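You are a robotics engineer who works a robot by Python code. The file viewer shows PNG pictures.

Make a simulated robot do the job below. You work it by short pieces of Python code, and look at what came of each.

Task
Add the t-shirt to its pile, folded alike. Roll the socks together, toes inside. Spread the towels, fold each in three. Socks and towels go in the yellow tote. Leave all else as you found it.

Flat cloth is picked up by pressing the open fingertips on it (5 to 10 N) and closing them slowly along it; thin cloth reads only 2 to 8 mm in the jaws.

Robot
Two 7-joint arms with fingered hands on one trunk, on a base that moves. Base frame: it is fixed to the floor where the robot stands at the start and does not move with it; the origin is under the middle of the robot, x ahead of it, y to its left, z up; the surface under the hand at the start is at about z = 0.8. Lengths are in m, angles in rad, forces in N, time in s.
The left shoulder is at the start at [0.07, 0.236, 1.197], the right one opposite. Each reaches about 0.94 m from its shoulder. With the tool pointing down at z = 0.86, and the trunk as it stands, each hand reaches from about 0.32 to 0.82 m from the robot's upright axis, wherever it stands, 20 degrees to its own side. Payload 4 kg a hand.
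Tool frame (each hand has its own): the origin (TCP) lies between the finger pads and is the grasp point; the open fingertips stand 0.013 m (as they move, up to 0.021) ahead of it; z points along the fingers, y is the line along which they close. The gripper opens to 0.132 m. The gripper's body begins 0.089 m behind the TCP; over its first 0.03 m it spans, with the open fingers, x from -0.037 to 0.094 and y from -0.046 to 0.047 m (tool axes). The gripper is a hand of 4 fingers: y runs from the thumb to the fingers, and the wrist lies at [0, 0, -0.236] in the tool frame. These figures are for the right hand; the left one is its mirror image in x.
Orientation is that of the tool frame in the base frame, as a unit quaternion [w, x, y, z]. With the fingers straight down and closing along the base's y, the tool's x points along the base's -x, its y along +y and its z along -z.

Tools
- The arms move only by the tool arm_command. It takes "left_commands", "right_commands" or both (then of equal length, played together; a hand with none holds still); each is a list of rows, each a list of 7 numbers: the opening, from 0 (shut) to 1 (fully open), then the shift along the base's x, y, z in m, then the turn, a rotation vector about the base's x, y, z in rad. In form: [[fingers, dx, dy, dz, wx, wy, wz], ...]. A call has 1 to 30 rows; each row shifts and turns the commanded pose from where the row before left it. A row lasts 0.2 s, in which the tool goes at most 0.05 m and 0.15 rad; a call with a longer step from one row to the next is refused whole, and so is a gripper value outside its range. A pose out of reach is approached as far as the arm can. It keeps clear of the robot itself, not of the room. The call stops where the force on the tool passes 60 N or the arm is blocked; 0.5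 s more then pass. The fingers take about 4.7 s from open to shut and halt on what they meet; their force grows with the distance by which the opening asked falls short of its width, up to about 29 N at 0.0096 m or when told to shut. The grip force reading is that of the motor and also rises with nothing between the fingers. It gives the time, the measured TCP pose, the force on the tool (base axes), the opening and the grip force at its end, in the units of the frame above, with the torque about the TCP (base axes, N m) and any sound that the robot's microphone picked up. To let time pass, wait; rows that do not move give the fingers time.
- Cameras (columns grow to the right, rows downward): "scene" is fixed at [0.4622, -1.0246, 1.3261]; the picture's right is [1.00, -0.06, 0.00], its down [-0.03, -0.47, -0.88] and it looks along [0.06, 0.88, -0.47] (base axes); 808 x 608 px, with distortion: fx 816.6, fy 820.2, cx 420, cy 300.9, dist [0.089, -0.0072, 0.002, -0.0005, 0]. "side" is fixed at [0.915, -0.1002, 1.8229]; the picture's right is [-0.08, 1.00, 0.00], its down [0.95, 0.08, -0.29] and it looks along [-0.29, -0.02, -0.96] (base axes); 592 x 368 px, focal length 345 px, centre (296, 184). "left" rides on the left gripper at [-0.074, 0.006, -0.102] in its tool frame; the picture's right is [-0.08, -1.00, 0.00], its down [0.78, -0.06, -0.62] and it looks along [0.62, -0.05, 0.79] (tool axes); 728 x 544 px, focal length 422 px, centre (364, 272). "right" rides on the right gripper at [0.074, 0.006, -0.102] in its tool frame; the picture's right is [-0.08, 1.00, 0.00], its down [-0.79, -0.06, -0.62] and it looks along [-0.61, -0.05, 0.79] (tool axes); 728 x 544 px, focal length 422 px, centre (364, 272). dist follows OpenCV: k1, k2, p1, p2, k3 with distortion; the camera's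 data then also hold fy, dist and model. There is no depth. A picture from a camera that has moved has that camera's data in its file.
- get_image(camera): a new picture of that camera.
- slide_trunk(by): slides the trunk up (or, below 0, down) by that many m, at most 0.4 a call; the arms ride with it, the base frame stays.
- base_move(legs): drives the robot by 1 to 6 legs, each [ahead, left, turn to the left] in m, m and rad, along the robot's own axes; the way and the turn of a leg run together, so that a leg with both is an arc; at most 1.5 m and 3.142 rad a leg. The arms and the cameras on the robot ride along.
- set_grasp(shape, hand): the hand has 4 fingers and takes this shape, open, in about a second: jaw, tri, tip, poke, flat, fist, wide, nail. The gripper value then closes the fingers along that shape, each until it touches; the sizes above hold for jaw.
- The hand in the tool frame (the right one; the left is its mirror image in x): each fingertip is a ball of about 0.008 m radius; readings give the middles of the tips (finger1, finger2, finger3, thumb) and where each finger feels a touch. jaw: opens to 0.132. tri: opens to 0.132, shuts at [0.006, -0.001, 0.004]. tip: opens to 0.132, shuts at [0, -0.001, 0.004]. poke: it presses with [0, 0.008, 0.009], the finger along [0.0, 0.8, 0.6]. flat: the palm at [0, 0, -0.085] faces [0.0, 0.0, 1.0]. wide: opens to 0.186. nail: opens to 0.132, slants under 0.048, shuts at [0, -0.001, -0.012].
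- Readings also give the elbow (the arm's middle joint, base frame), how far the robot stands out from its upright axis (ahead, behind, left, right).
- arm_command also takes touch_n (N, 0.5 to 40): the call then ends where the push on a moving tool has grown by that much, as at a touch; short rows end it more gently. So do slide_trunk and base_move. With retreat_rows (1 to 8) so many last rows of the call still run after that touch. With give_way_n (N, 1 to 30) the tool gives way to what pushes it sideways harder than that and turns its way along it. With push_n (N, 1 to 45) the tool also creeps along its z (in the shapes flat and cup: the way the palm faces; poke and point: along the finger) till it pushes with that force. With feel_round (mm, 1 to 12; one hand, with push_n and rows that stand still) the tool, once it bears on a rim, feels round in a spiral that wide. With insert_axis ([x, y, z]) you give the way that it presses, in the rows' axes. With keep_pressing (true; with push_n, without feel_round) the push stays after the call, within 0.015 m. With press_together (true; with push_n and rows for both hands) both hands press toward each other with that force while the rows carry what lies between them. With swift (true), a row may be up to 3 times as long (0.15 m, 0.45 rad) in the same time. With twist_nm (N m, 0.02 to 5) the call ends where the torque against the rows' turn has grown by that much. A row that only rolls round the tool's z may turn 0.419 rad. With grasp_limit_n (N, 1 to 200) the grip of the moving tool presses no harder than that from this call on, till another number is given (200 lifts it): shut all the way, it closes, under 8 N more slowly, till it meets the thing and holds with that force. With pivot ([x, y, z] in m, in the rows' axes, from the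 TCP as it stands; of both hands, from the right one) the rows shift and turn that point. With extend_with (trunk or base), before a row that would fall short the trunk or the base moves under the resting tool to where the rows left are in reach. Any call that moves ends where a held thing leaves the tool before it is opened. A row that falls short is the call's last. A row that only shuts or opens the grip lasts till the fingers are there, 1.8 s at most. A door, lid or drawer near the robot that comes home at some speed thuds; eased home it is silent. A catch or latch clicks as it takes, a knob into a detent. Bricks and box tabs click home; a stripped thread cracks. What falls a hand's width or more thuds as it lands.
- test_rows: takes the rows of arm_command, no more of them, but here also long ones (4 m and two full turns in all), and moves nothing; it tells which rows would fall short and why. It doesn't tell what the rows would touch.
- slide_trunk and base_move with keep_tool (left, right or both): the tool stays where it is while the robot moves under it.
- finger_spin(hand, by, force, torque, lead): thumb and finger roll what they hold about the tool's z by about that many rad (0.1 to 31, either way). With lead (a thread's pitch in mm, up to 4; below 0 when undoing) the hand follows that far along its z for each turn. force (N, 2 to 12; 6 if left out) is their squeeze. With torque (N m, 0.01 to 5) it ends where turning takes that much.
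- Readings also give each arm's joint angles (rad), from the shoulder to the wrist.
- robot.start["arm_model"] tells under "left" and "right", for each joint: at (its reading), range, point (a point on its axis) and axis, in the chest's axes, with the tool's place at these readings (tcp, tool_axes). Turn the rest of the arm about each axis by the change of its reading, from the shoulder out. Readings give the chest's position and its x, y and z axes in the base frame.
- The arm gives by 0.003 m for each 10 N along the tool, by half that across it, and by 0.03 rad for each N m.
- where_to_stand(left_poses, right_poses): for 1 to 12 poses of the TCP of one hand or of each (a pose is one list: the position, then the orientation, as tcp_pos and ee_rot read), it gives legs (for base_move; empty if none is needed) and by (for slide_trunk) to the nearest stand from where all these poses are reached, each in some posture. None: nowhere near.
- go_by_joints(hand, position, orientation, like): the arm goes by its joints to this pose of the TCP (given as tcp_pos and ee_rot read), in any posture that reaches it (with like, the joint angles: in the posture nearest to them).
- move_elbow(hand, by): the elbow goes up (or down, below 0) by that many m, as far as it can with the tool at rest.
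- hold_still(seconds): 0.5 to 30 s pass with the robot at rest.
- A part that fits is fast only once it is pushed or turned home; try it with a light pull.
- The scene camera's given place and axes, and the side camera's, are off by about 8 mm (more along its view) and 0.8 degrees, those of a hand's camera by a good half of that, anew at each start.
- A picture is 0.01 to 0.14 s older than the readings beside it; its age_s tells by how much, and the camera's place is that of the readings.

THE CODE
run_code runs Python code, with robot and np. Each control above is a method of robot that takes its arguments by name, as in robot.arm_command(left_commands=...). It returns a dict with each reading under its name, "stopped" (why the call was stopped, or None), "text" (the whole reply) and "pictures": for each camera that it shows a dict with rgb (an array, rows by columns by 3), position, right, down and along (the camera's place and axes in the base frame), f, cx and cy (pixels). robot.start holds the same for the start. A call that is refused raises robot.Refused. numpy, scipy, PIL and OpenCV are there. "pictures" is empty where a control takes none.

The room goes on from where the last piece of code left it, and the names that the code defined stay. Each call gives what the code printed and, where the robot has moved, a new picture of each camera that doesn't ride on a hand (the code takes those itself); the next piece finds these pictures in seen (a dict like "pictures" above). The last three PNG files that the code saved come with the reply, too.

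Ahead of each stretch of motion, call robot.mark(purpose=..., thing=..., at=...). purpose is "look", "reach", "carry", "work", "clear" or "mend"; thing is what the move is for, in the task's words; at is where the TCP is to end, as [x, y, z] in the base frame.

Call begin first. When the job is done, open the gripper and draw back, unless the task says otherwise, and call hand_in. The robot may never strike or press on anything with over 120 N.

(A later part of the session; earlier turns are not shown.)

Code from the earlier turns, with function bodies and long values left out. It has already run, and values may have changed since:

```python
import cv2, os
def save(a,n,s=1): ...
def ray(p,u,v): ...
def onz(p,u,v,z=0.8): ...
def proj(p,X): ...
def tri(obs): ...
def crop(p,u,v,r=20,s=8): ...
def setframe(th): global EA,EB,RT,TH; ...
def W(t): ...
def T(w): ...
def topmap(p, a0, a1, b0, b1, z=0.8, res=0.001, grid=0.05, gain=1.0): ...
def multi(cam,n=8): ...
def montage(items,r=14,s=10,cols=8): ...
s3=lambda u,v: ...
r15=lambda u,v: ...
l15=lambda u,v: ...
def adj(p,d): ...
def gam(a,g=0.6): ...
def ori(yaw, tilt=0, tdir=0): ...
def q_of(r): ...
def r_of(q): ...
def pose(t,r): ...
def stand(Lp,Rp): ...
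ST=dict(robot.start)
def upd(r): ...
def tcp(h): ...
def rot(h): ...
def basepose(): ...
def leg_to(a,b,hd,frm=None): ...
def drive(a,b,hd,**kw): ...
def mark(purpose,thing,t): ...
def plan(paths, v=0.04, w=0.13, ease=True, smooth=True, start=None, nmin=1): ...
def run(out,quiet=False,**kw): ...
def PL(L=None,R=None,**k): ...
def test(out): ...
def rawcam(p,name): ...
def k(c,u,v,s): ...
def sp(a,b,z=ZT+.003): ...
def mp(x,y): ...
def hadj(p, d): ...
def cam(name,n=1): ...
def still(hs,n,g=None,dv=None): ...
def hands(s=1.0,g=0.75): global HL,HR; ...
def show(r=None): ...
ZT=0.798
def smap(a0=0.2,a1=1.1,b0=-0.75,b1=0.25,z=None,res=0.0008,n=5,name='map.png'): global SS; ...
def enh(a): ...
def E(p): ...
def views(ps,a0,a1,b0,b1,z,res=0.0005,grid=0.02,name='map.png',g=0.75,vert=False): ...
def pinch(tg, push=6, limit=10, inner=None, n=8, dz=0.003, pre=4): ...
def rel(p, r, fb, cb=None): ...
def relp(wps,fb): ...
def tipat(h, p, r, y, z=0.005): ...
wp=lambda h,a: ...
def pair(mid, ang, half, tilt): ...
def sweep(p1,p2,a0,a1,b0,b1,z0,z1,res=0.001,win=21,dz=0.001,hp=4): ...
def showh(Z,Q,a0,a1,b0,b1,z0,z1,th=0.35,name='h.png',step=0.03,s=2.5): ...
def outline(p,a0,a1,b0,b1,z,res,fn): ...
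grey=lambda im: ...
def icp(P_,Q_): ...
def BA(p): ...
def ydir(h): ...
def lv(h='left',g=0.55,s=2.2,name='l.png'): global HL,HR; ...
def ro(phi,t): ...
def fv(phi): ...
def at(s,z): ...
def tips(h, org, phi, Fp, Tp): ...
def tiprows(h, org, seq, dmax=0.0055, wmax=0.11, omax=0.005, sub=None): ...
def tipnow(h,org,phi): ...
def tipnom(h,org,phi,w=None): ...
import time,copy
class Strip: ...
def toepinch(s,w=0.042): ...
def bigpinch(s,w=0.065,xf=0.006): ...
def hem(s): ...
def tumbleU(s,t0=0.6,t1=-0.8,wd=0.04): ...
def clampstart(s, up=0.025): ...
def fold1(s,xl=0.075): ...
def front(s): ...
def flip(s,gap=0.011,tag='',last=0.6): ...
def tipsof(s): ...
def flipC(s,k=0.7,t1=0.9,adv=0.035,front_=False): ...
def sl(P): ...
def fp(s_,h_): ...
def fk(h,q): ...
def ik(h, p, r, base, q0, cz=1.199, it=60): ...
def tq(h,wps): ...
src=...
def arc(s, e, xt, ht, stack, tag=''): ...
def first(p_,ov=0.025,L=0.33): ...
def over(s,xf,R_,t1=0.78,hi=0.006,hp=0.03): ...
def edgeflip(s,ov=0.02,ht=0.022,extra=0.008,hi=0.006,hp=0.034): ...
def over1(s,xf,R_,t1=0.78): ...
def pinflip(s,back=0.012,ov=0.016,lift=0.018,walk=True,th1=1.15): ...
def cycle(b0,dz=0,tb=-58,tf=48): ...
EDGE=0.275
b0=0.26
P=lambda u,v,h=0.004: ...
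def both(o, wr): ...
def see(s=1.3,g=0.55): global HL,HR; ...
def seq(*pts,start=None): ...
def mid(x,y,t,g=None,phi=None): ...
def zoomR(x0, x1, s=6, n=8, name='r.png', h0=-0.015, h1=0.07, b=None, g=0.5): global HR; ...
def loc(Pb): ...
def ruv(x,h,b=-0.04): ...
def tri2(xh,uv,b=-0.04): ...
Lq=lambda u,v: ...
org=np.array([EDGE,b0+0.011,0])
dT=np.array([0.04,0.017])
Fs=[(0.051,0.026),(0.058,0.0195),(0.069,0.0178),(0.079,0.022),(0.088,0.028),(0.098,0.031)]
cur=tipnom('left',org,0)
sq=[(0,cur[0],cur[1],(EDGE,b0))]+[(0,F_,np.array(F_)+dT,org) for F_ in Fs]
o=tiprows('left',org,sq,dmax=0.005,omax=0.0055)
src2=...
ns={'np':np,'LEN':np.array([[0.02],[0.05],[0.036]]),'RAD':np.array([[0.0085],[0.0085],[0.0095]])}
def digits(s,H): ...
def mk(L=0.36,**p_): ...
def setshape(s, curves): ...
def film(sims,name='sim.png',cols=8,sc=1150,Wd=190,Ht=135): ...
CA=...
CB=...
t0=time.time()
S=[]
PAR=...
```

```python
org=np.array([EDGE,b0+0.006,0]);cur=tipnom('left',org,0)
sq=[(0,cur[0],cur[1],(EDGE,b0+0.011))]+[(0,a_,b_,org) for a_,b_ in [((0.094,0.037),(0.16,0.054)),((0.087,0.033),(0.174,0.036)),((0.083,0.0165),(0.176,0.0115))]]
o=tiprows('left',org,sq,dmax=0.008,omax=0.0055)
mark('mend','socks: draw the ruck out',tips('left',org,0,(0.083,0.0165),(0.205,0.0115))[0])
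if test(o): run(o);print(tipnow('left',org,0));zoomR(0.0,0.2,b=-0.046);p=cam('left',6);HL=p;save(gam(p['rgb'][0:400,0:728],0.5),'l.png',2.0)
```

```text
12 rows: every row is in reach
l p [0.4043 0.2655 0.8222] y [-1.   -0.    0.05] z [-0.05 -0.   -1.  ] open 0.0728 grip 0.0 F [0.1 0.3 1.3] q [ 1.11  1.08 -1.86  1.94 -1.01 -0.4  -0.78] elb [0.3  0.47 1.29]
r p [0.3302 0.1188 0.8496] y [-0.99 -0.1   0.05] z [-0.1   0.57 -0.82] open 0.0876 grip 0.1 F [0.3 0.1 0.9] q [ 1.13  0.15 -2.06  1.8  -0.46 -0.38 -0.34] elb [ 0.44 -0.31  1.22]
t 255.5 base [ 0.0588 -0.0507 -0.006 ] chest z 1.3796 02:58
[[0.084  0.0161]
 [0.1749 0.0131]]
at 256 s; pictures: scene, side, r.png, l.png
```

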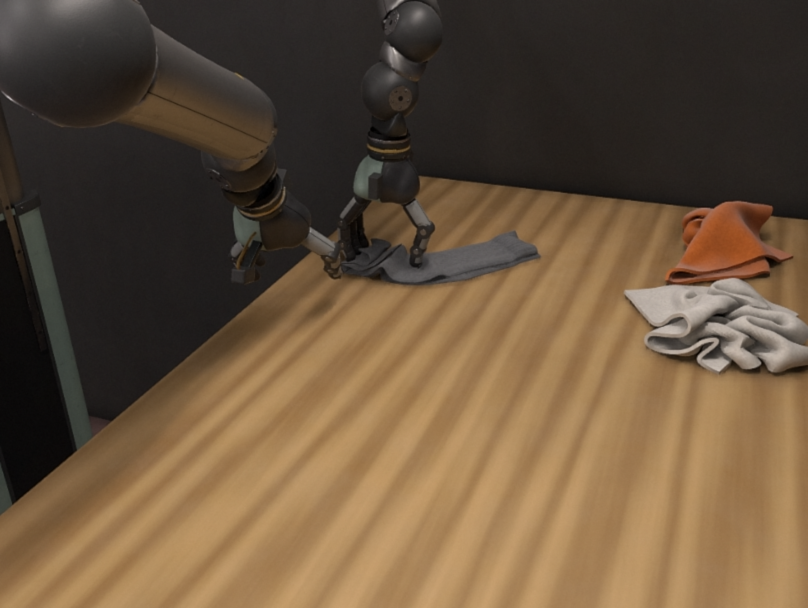

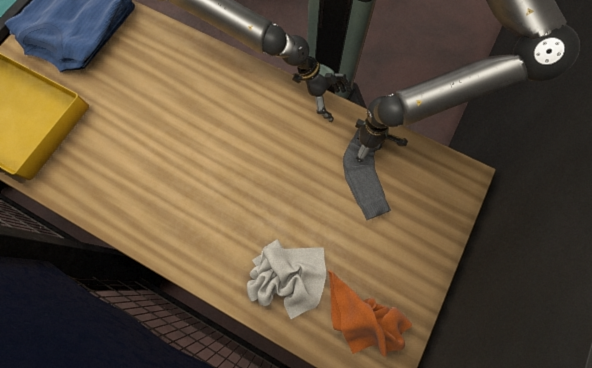

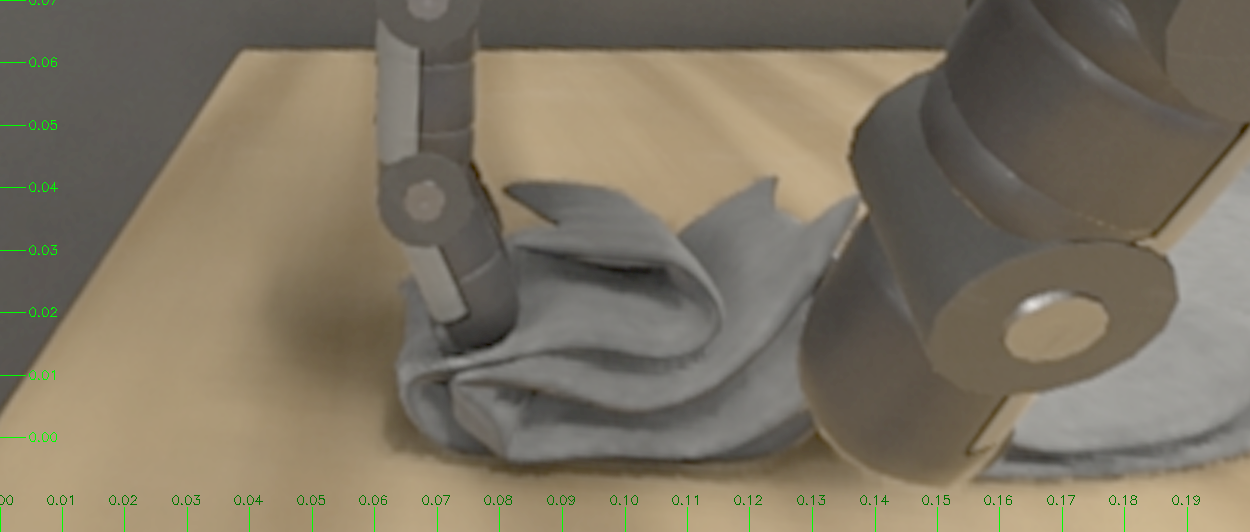

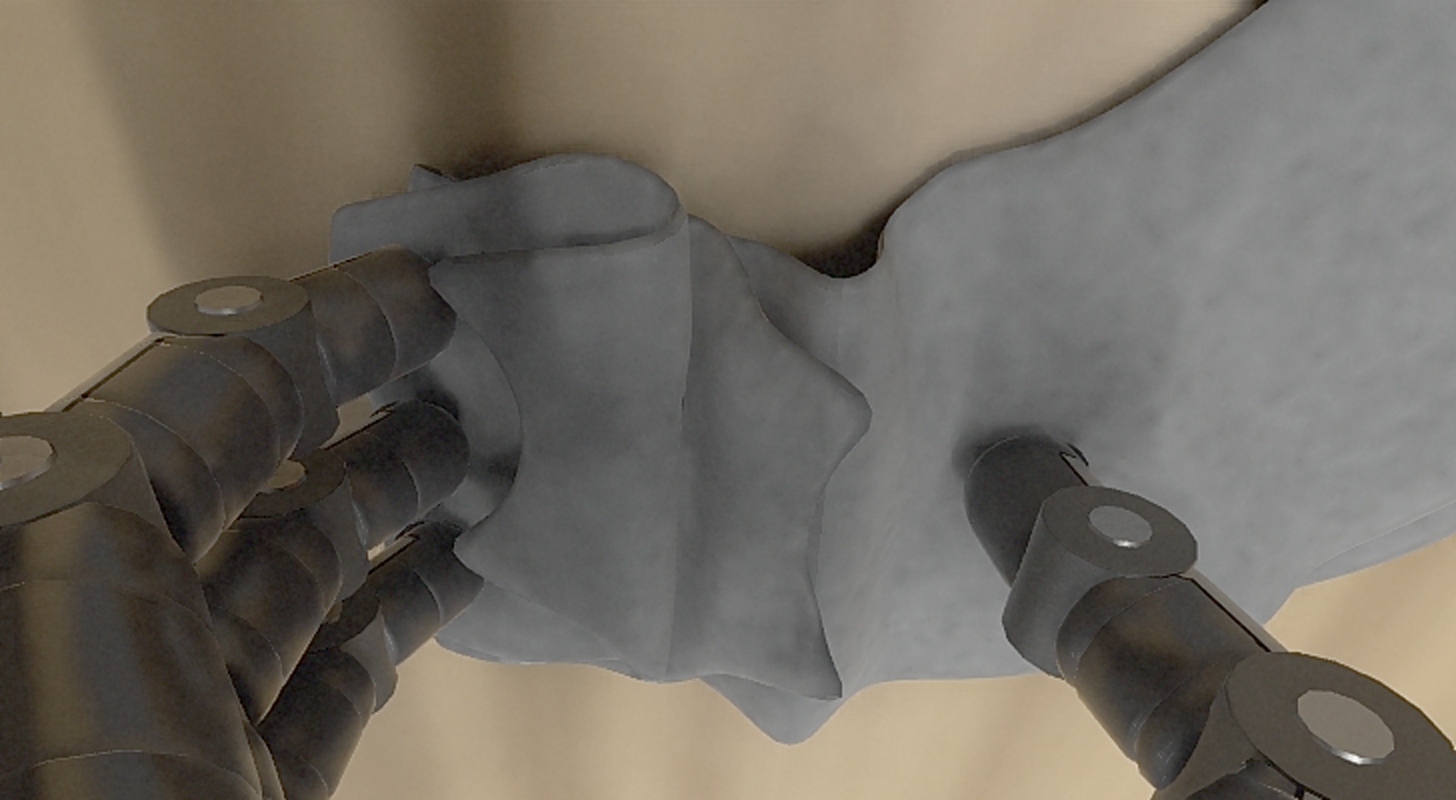

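```python
o=tiprows('left',org,seq(((0.083,0.0148),(0.176,0.011)),((0.06,0.0148),(0.176,0.011))),dmax=0.008,omax=0.005)
if test(o): run(o);print(tipnow('left',org,0));zoomR(0.0,0.2,b=-0.046);p=cam('left',6);HL=p;save(gam(p['rgb'][0:400,0:728],0.5),'l.png',2.0)
```

```text
6 rows: every row is in reach
l p [0.3914 0.2665 0.8203] y [-1.   -0.    0.03] z [-0.03  0.   -1.  ] open 0.0962 grip 0.0 F [-0.3 -0.   0.2] q [ 1.09  1.11 -1.87  1.99 -0.97 -0.45 -0.79] elb [0.29 0.48 1.29]
r p [0.33   0.119  0.8497] y [-0.99 -0.1   0.05] z [-0.1   0.57 -0.82] open 0.0876 grip 0.1 F [ 0.2 -0.   0.8] q [ 1.13  0.15 -2.06  1.8  -0.46 -0.38 -0.34] elb [ 0.44 -0.31  1.22]
t 257.4 base [ 0.0587 -0.0506 -0.006 ] chest z 1.3796 02:59
[[0.0593 0.014 ]
 [0.1782 0.0124]]
at 257 s; pictures: scene, side, r.png, l.png
```

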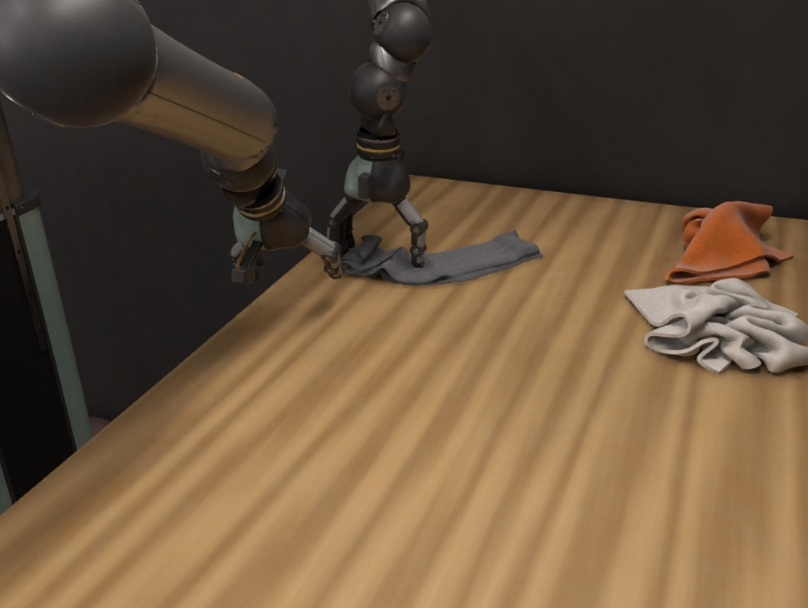

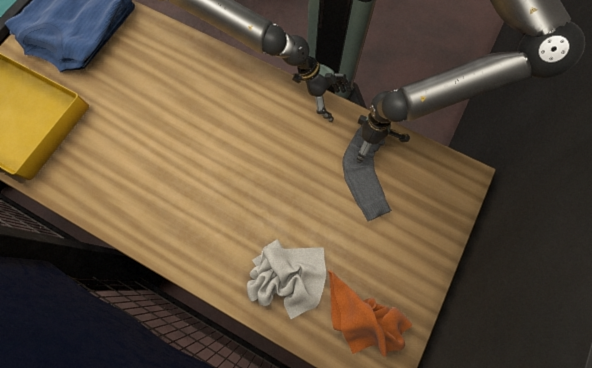

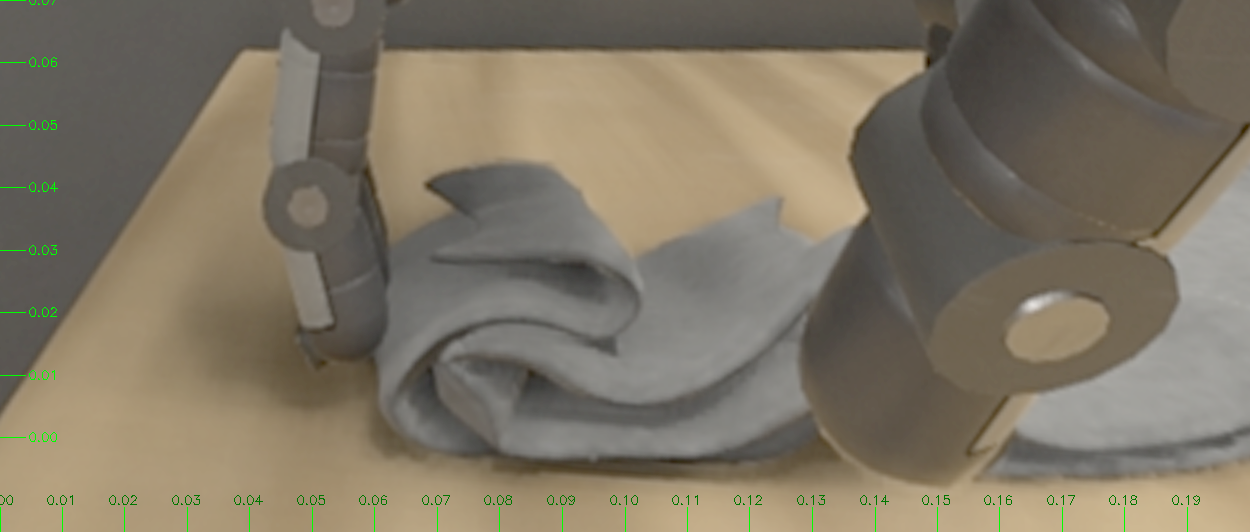

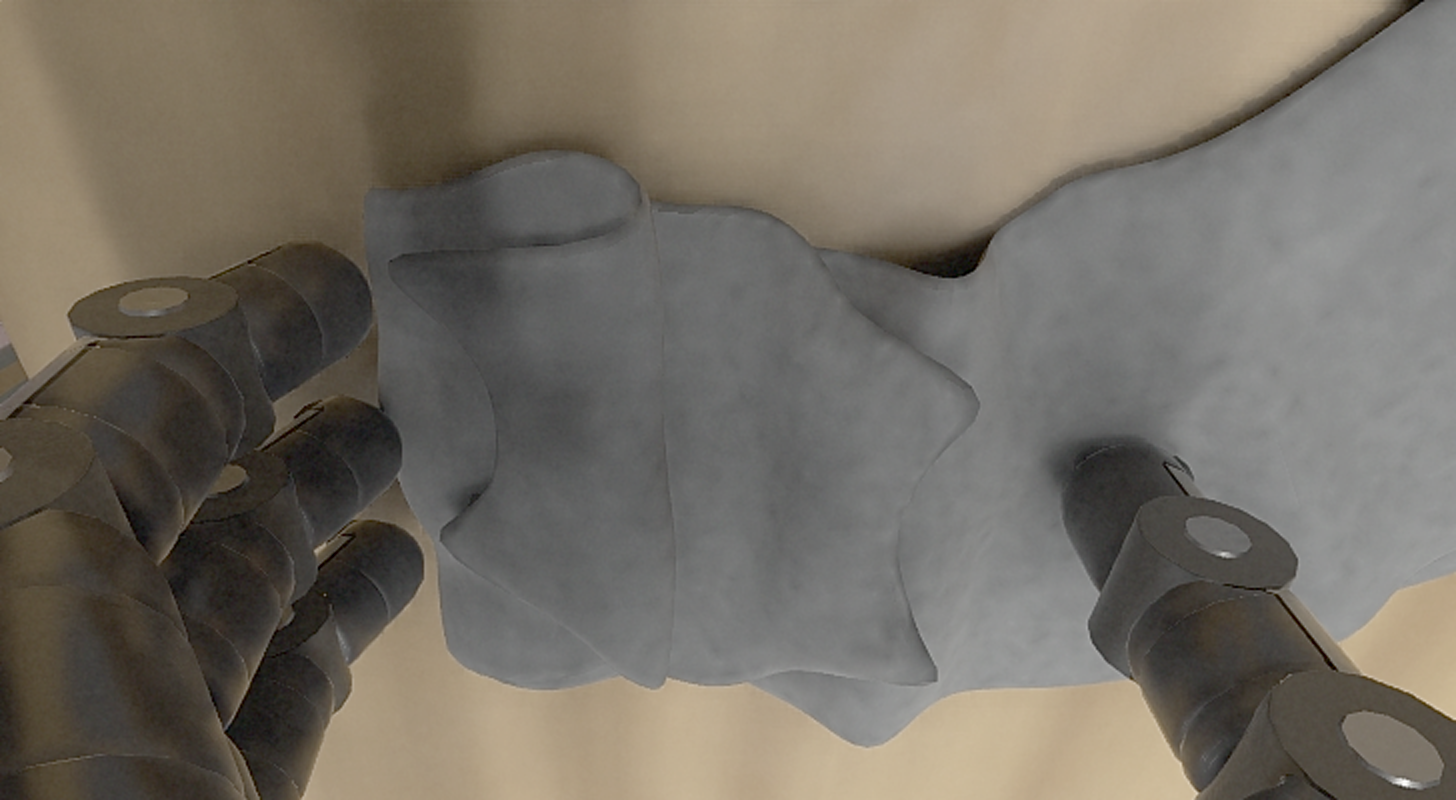

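```python
Lq=lambda u,v:(u/2.0,v/2.0)
for nm,xh,uv in [('-b ear',(0.069,0.0285),(442,536)),('notch',(0.0765,0.035),(497,430)),('+b ear',(0.068,0.0405),(390,262)),('B +b ear',(0.125,0.038),(978,405)),('fold -b',(0.062,0.006),(450,650))]:
    print(nm,tri2(xh,Lq(*uv),b=-0.046))
for nm,uv,hh in [('notch',(497,430),0.022),('apex',(662,400),0.02),('fold',(378,380),0.01),('fold -b',(442,600),0.01),('B notch',(897,550),0.018),('B -b ear',(935,680),0.02),('ruck+b',(1000,228),0.018),('ruck-b',(872,745),0.018),('thumb',(1115,490),0.012),('mid finger',(345,450),0.014)]:
    print(nm,loc(onz(HL,*Lq(*uv),ZT+hh)))
```

```text
-b ear (array([ 0.0708, -0.0127,  0.018 ]), np.float64(0.002))
notch (array([0.0814, 0.0087, 0.0195]), np.float64(0.0031))
+b ear (array([0.0709, 0.0322, 0.0203]), np.float64(0.0024))
B +b ear (array([0.1462, 0.0207, 0.0213]), np.float64(0.0052))
fold -b (array([ 0.0635, -0.0501,  0.0072]), np.float64(0.0032))
notch [0.0838 0.0103 0.022 ]
apex [0.1064 0.016  0.02  ]
fold [0.063 0.01  0.01 ]
fold -b [ 0.0667 -0.0339  0.01  ]
B notch [ 0.1439 -0.0082  0.018 ]
B -b ear [ 0.1556 -0.0346  0.02  ]
ruck+b [0.1465 0.042  0.018 ]
ruck-b [ 0.1485 -0.0557  0.018 ]
thumb [0.1769 0.0023 0.012 ]
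mid finger [ 0.0575 -0.0004  0.014 ]
at 257 s; pictures: none, as the robot has not moved
```

```python
o_old=org.copy();org=np.array([EDGE,b0+0.015,0]);cur=tipnom('left',o_old,0)
sq=[(0,cur[0],cur[1],o_old)]+[(0,a_,b_,org) for a_,b_ in [((0.054,0.034),(0.15,0.046)),((0.052,0.04),(0.0725,0.043)),((0.0515,0.0215),(0.0725,0.0225)),((0.068,0.019),(0.089,0.021)),((0.071,0.0128),(0.092,0.0155))]]
o=tiprows('left',org,sq,dmax=0.007,omax=0.0056)
mark('mend','socks: turn the hooked tip forward',tips('left',org,0,(0.071,0.013),(0.13,0.024))[0])
if test(o): run(o);print(tipnow('left',org,0));zoomR(0.0,0.2,b=-0.055);p=cam('left',6);HL=p;save(gam(p['rgb'][0:400,0:728],0.5),'l.png',2.0)
```

```text
26 rows: every row is in reach
l p [0.3556 0.2755 0.8223] y [-0.99  0.   -0.13] z [ 0.13 -0.   -0.99] open 0.0034 grip 0.1 F [-0.3 -0.5  1.1] q [ 1.01  1.27 -1.96  2.15 -0.67 -0.68 -0.98] elb [0.24 0.51 1.3 ]
r p [0.3298 0.1189 0.8497] y [-0.99 -0.1   0.05] z [-0.1   0.57 -0.82] open 0.0876 grip 0.1 F [-0.1  0.2  1. ] q [ 1.13  0.15 -2.06  1.8  -0.46 -0.38 -0.34] elb [ 0.44 -0.31  1.22]
t 263.1 base [ 0.0587 -0.0506 -0.006 ] chest z 1.3798 03:02
[[0.0724 0.0124]
 [0.0912 0.017 ]]
at 263 s; pictures: scene, side, r.png, l.png
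```

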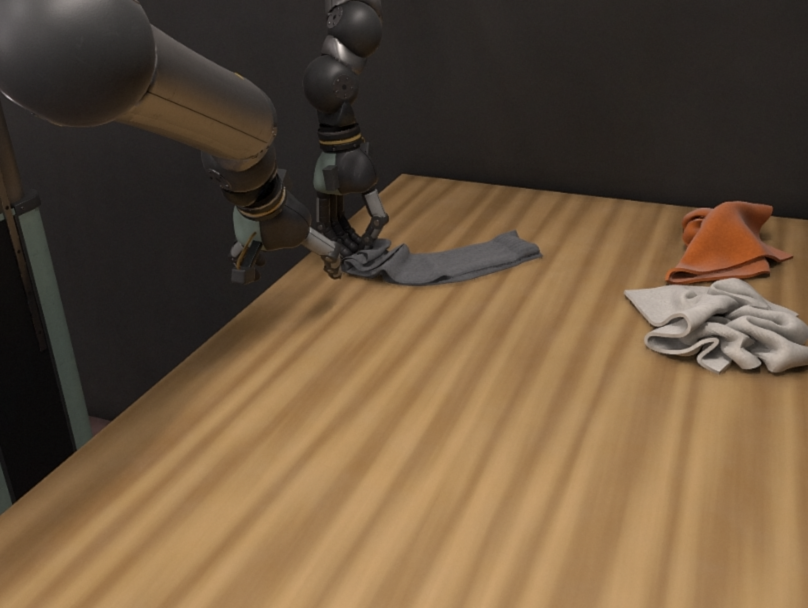

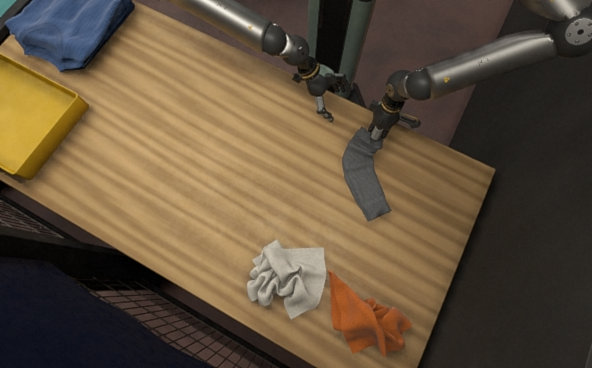

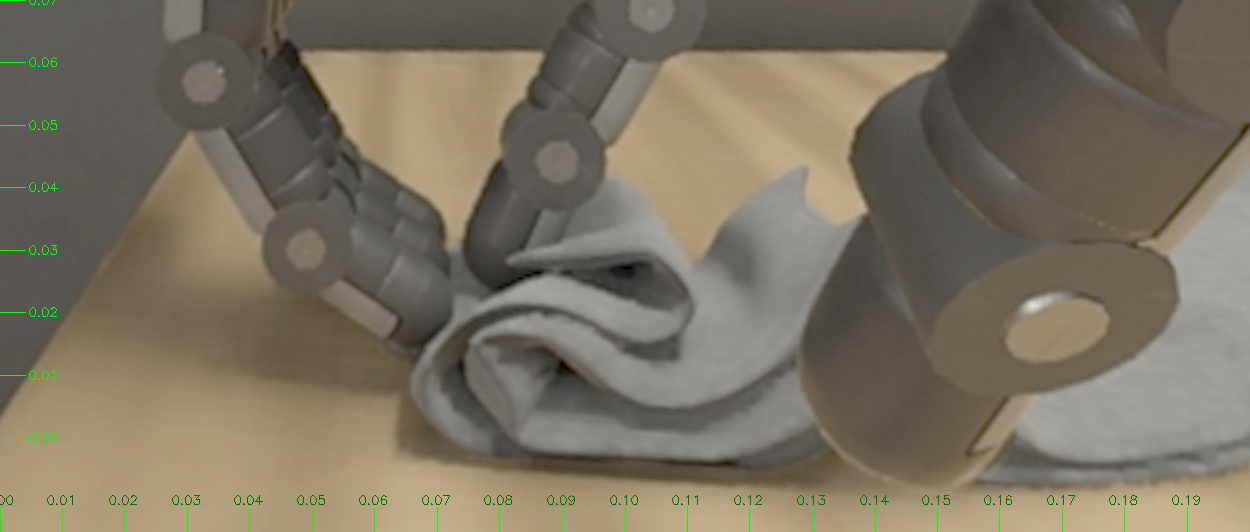

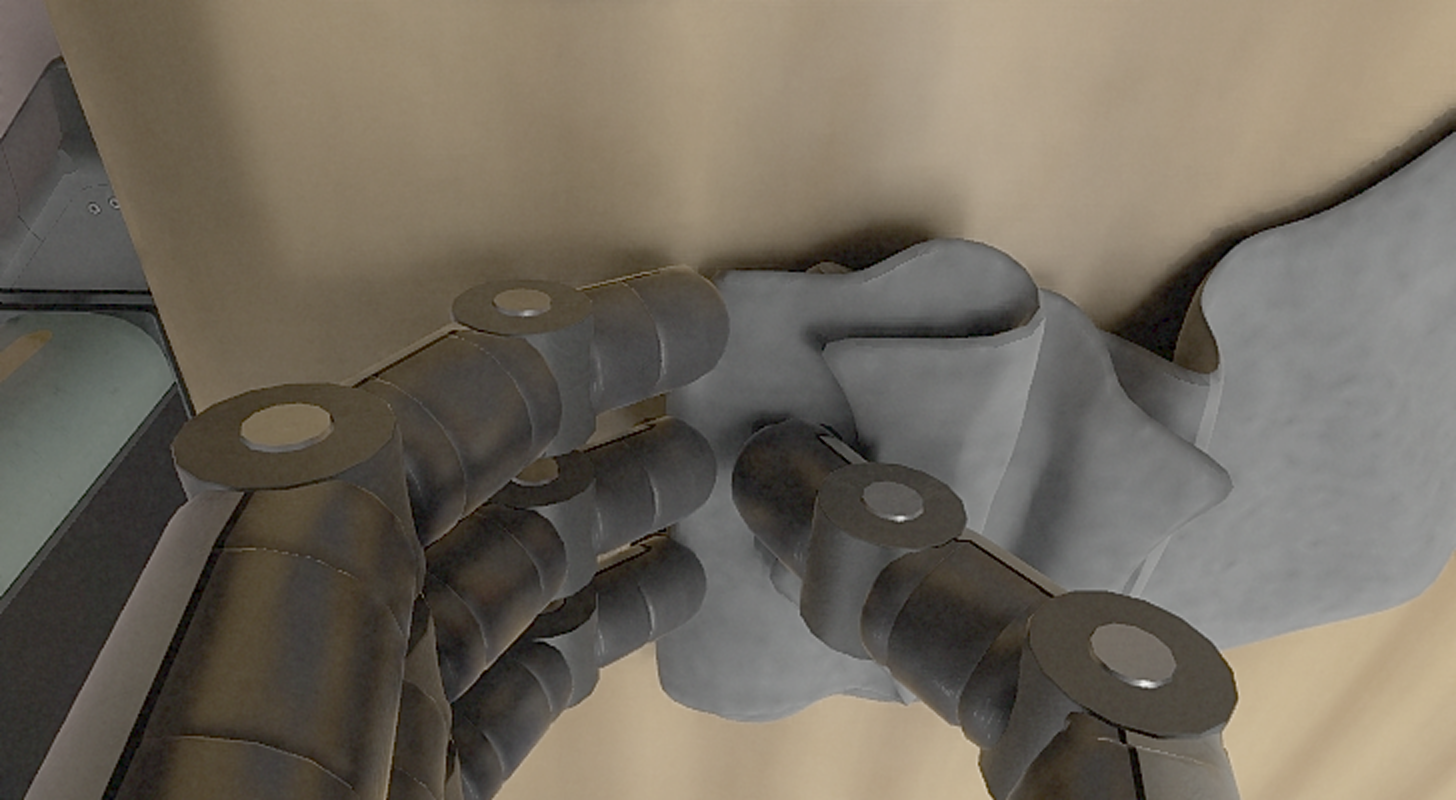

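```python
o=tiprows('left',org,seq(((0.0745,0.0105),(0.094,0.0155)),((0.0745,0.0102),(0.104,0.0175)),((0.0745,0.0102),(0.111,0.022))),dmax=0.005,omax=0.004)
if test(o): run(o);print(tipnow('left',org,0));zoomR(0.0,0.2,b=-0.055);p=cam('left',6);HL=p;save(gam(p['rgb'][0:400,0:728],0.5),'l.png',2.0)
```

```text
7 rows: every row is in reach
l p [0.3652 0.2741 0.8235] y [-0.95 -0.   -0.31] z [ 0.31  0.   -0.95] open 0.0211 grip 0.0 F [-0.1 -1.   0.5] q [ 0.9   1.33 -2.01  2.2  -0.24 -0.82 -1.29] elb [0.21 0.51 1.3 ]
r p [0.3298 0.119  0.8497] y [-0.99 -0.1   0.05] z [-0.1   0.57 -0.82] open 0.0876 grip 0.1 F [0.1 0.5 1. ] q [ 1.13  0.15 -2.06  1.8  -0.46 -0.38 -0.34] elb [ 0.44 -0.31  1.22]
t 265.0 base [ 0.0588 -0.0507 -0.006 ] chest z 1.3797 03:03
[[0.0754 0.0101]
 [0.1101 0.0219]]
at 265 s; pictures: scene, side, r.png, l.png
```

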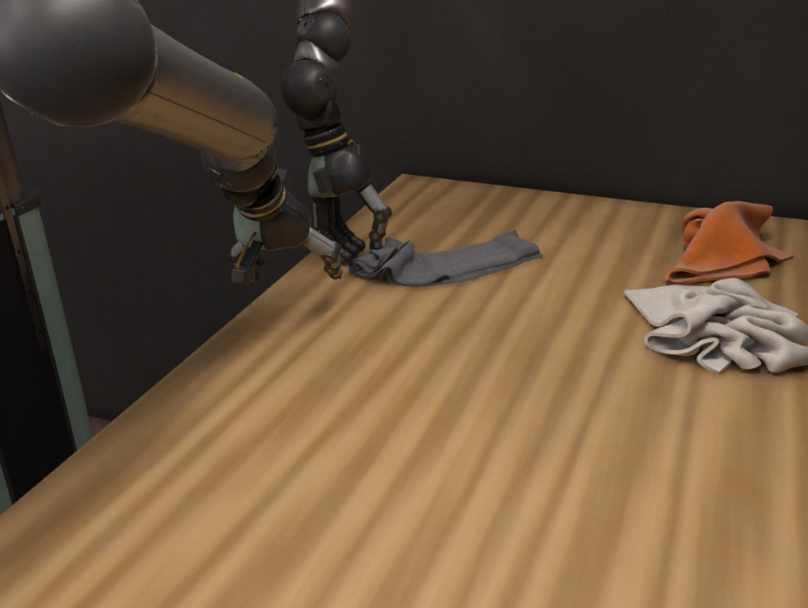

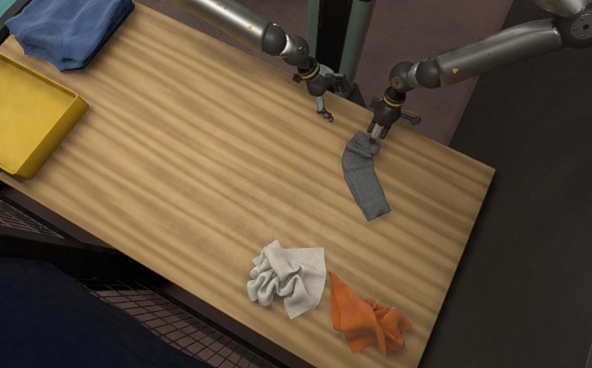

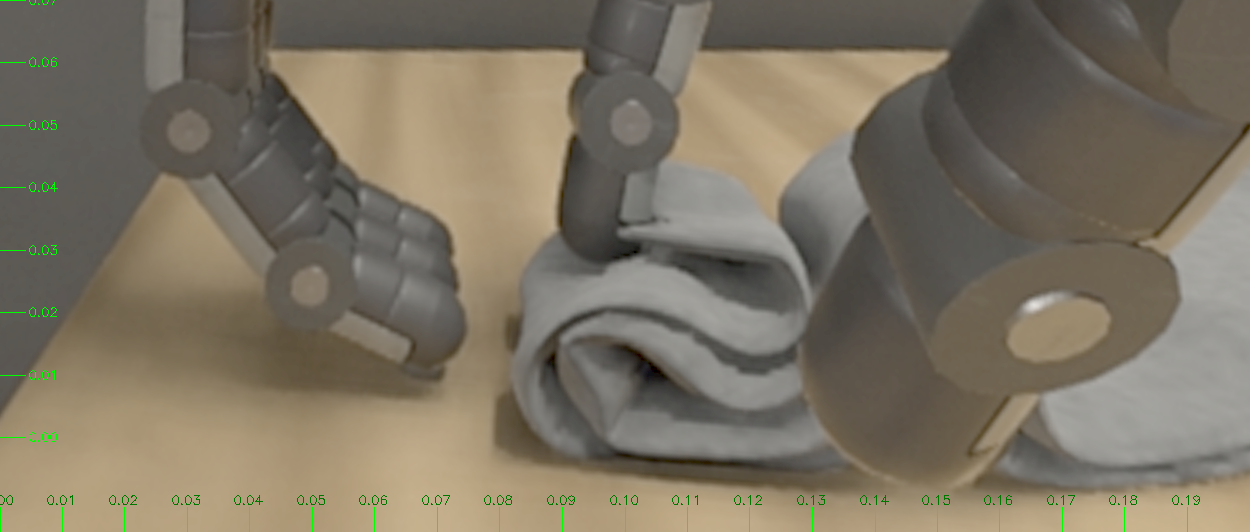

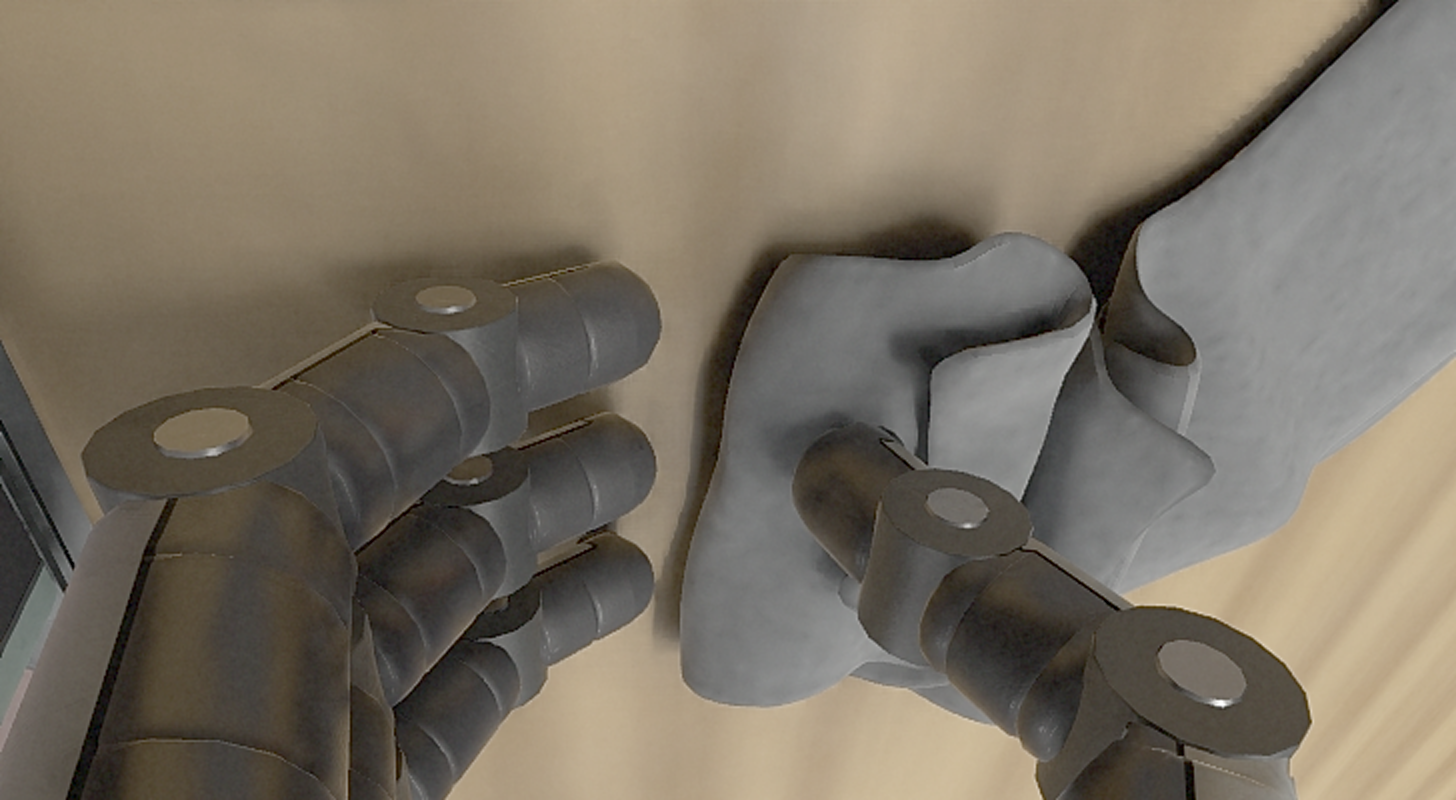

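```python
o_old=org.copy();org=np.array([EDGE,b0+0.006,0]);cur=tipnom('left',o_old,0)
sq=[(0,cur[0],cur[1],o_old)]+[(0,a_,b_,org) for a_,b_ in [((0.074,0.028),(0.113,0.046)),((0.1,0.042),(0.175,0.05)),((0.106,0.036),(0.196,0.036)),((0.106,0.0145),(0.197,0.0105))]]
o=tiprows('left',org,sq,dmax=0.009,omax=0.0056)
mark('mend','socks: draw the ruck out',tips('left',org,0,(0.065,0.0135),(0.197,0.01))[0])
def touch(h='left'): return {k_:v for k_,v in ST.items() if k_.startswith(h) and ('touch' in k_ or 'torque' in k_)}
if test(o):
    run(o,quiet=True);r=run(still(['left'],4),push_n=6);print(tipnow('left',org,0),touch(),T(ST['left_ft_torque']) if 'left_ft_torque' in ST else '')
    zoomR(0.0,0.2,b=-0.046);p=cam('left',6);HL=p;save(gam(p['rgb'][0:400,0:728],0.5),'l.png',2.0)
```

```text
15 rows: every row is in reach
l p [0.4264 0.2663 0.8211] y [-1.    0.    0.05] z [-0.05 -0.01 -1.  ] open 0.0728 grip 0.1 F [1.  0.5 5.7] q [ 1.1   1.06 -1.82  1.88 -1.02 -0.37 -0.82] elb [0.3  0.47 1.28]
r p [0.33   0.1188 0.8496] y [-0.99 -0.1   0.05] z [-0.1   0.57 -0.82] open 0.0876 grip 0.1 F [-0.2  0.4  1. ] q [ 1.13  0.14 -2.06  1.8  -0.46 -0.38 -0.34] elb [ 0.44 -0.31  1.22]
t 269.8 base [ 0.0587 -0.0506 -0.006 ] chest z 1.3799 03:05
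[[0.1068 0.0144]
 [0.1976 0.0113]] {'left_ft_torque': [0.03, 0.17, -0.02], 'left_touch': [None, [0.0033, 0.0335, 0.0149], [0.0236, 0.0353, 0.0153], None]} [-0.0414  0.1676 -0.02  ]
at 270 s; pictures: scene, side, r.png, l.png
```

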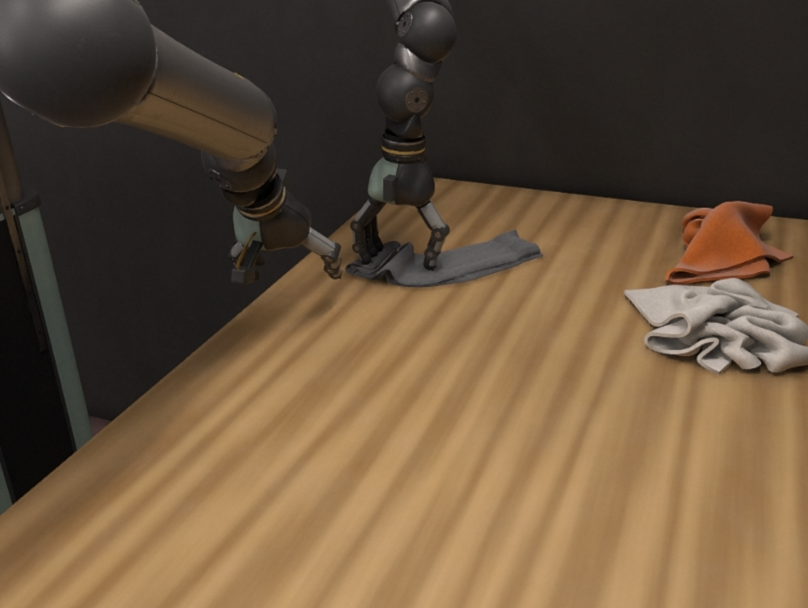

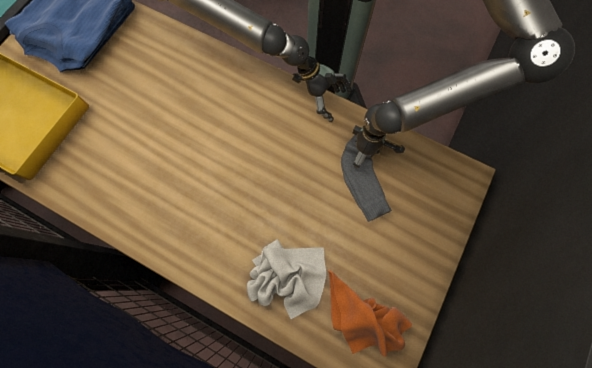

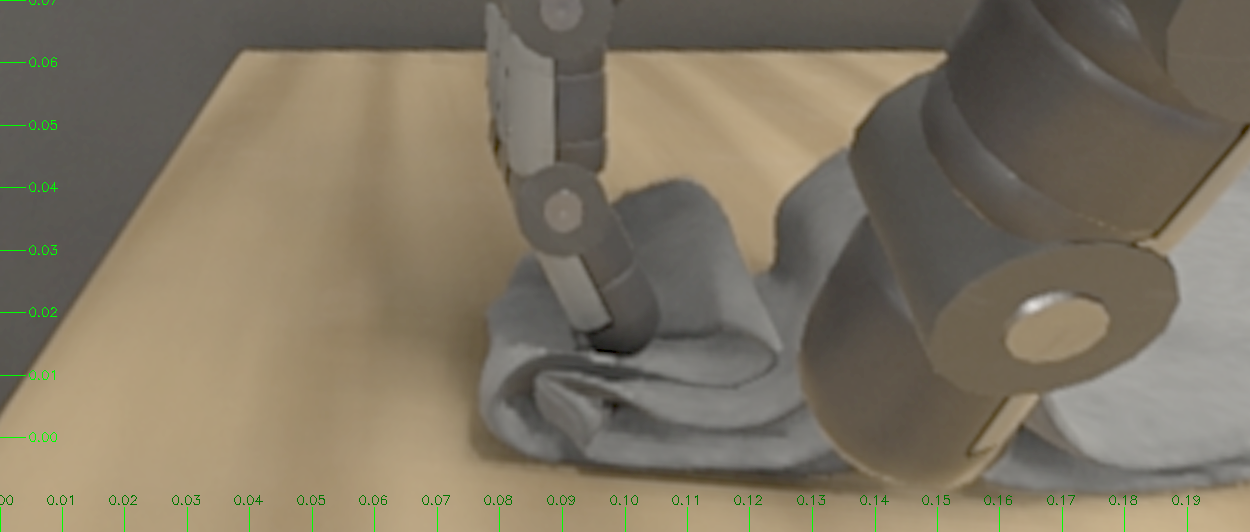

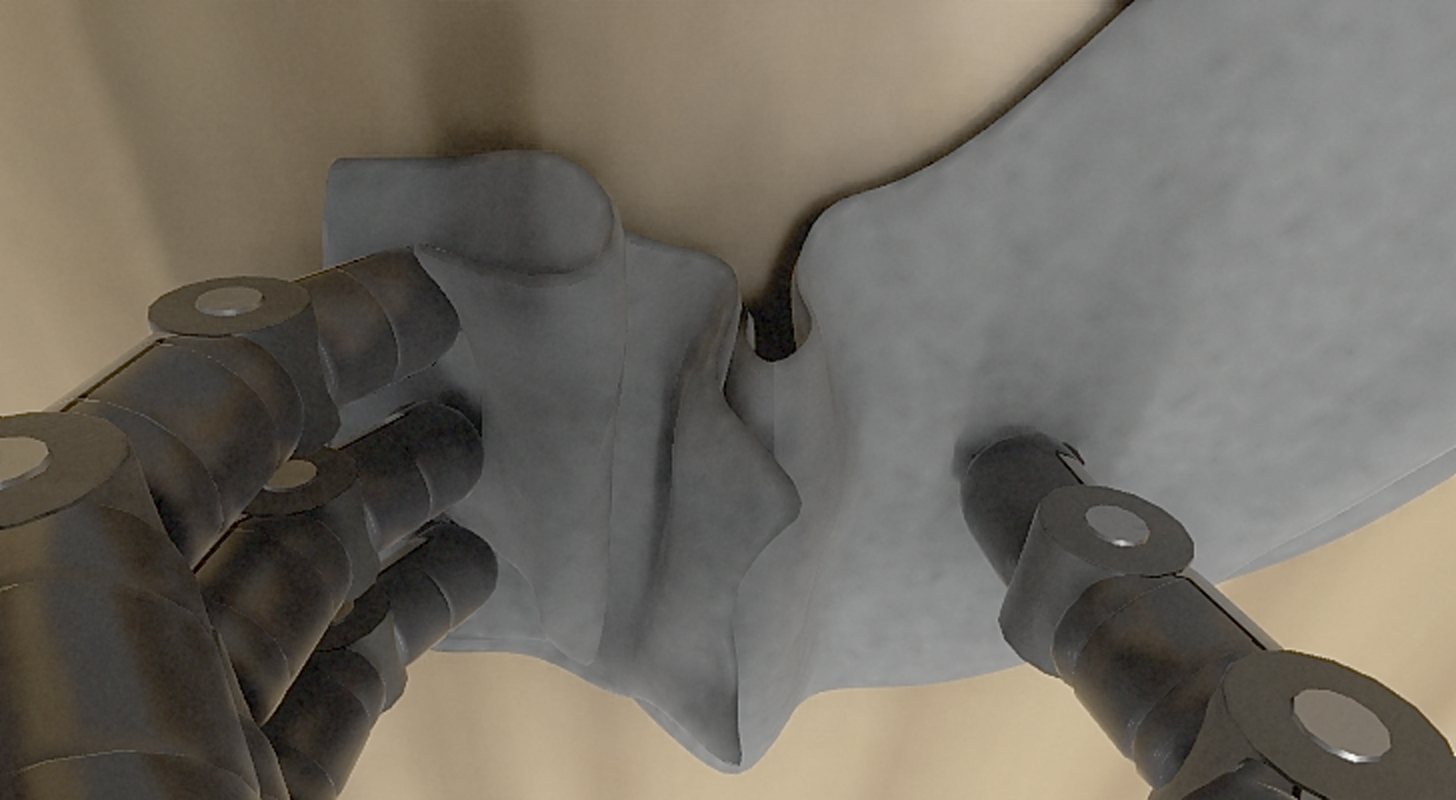

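```python
o=still(['left'],9,g=0.0728+0.045,dv=np.array([-0.0225,0,0]))
for row in o['left']: row[4:]=[float(v) for v in W(np.array([0,0.012/9,0]))]
run(o,push_n=6);print(tipnow('left',org,0),touch())
zoomR(0.0,0.2,b=-0.046);p=cam('left',6);HL=p;save(gam(p['rgb'][0:400,0:728],0.5),'l.png',2.0)
```

```text
l p [0.4026 0.2662 0.8191] y [-1.    0.    0.04] z [-0.04 -0.   -1.  ] open 0.1167 grip 0.0 F [-0.7  0.3  4.6] q [ 1.07  1.09 -1.83  1.94 -1.   -0.42 -0.81] elb [0.29 0.48 1.28]
r p [0.3298 0.1187 0.8498] y [-0.99 -0.1   0.05] z [-0.1   0.57 -0.82] open 0.0876 grip 0.1 F [-0.2  0.5  1.1] q [ 1.13  0.14 -2.06  1.8  -0.46 -0.38 -0.34] elb [ 0.44 -0.31  1.22]
t 272.1 base [ 0.0587 -0.0506 -0.006 ] chest z 1.3799 03:06
[[0.0608 0.0131]
 [0.2003 0.0107]] {'left_ft_torque': [-0.16, -0.29, 0.0], 'left_touch': [None, [0.0033, 0.0335, 0.0149], [0.0236, 0.0353, 0.0153], None]}
at 272 s; pictures: scene, side, r.png, l.png
```

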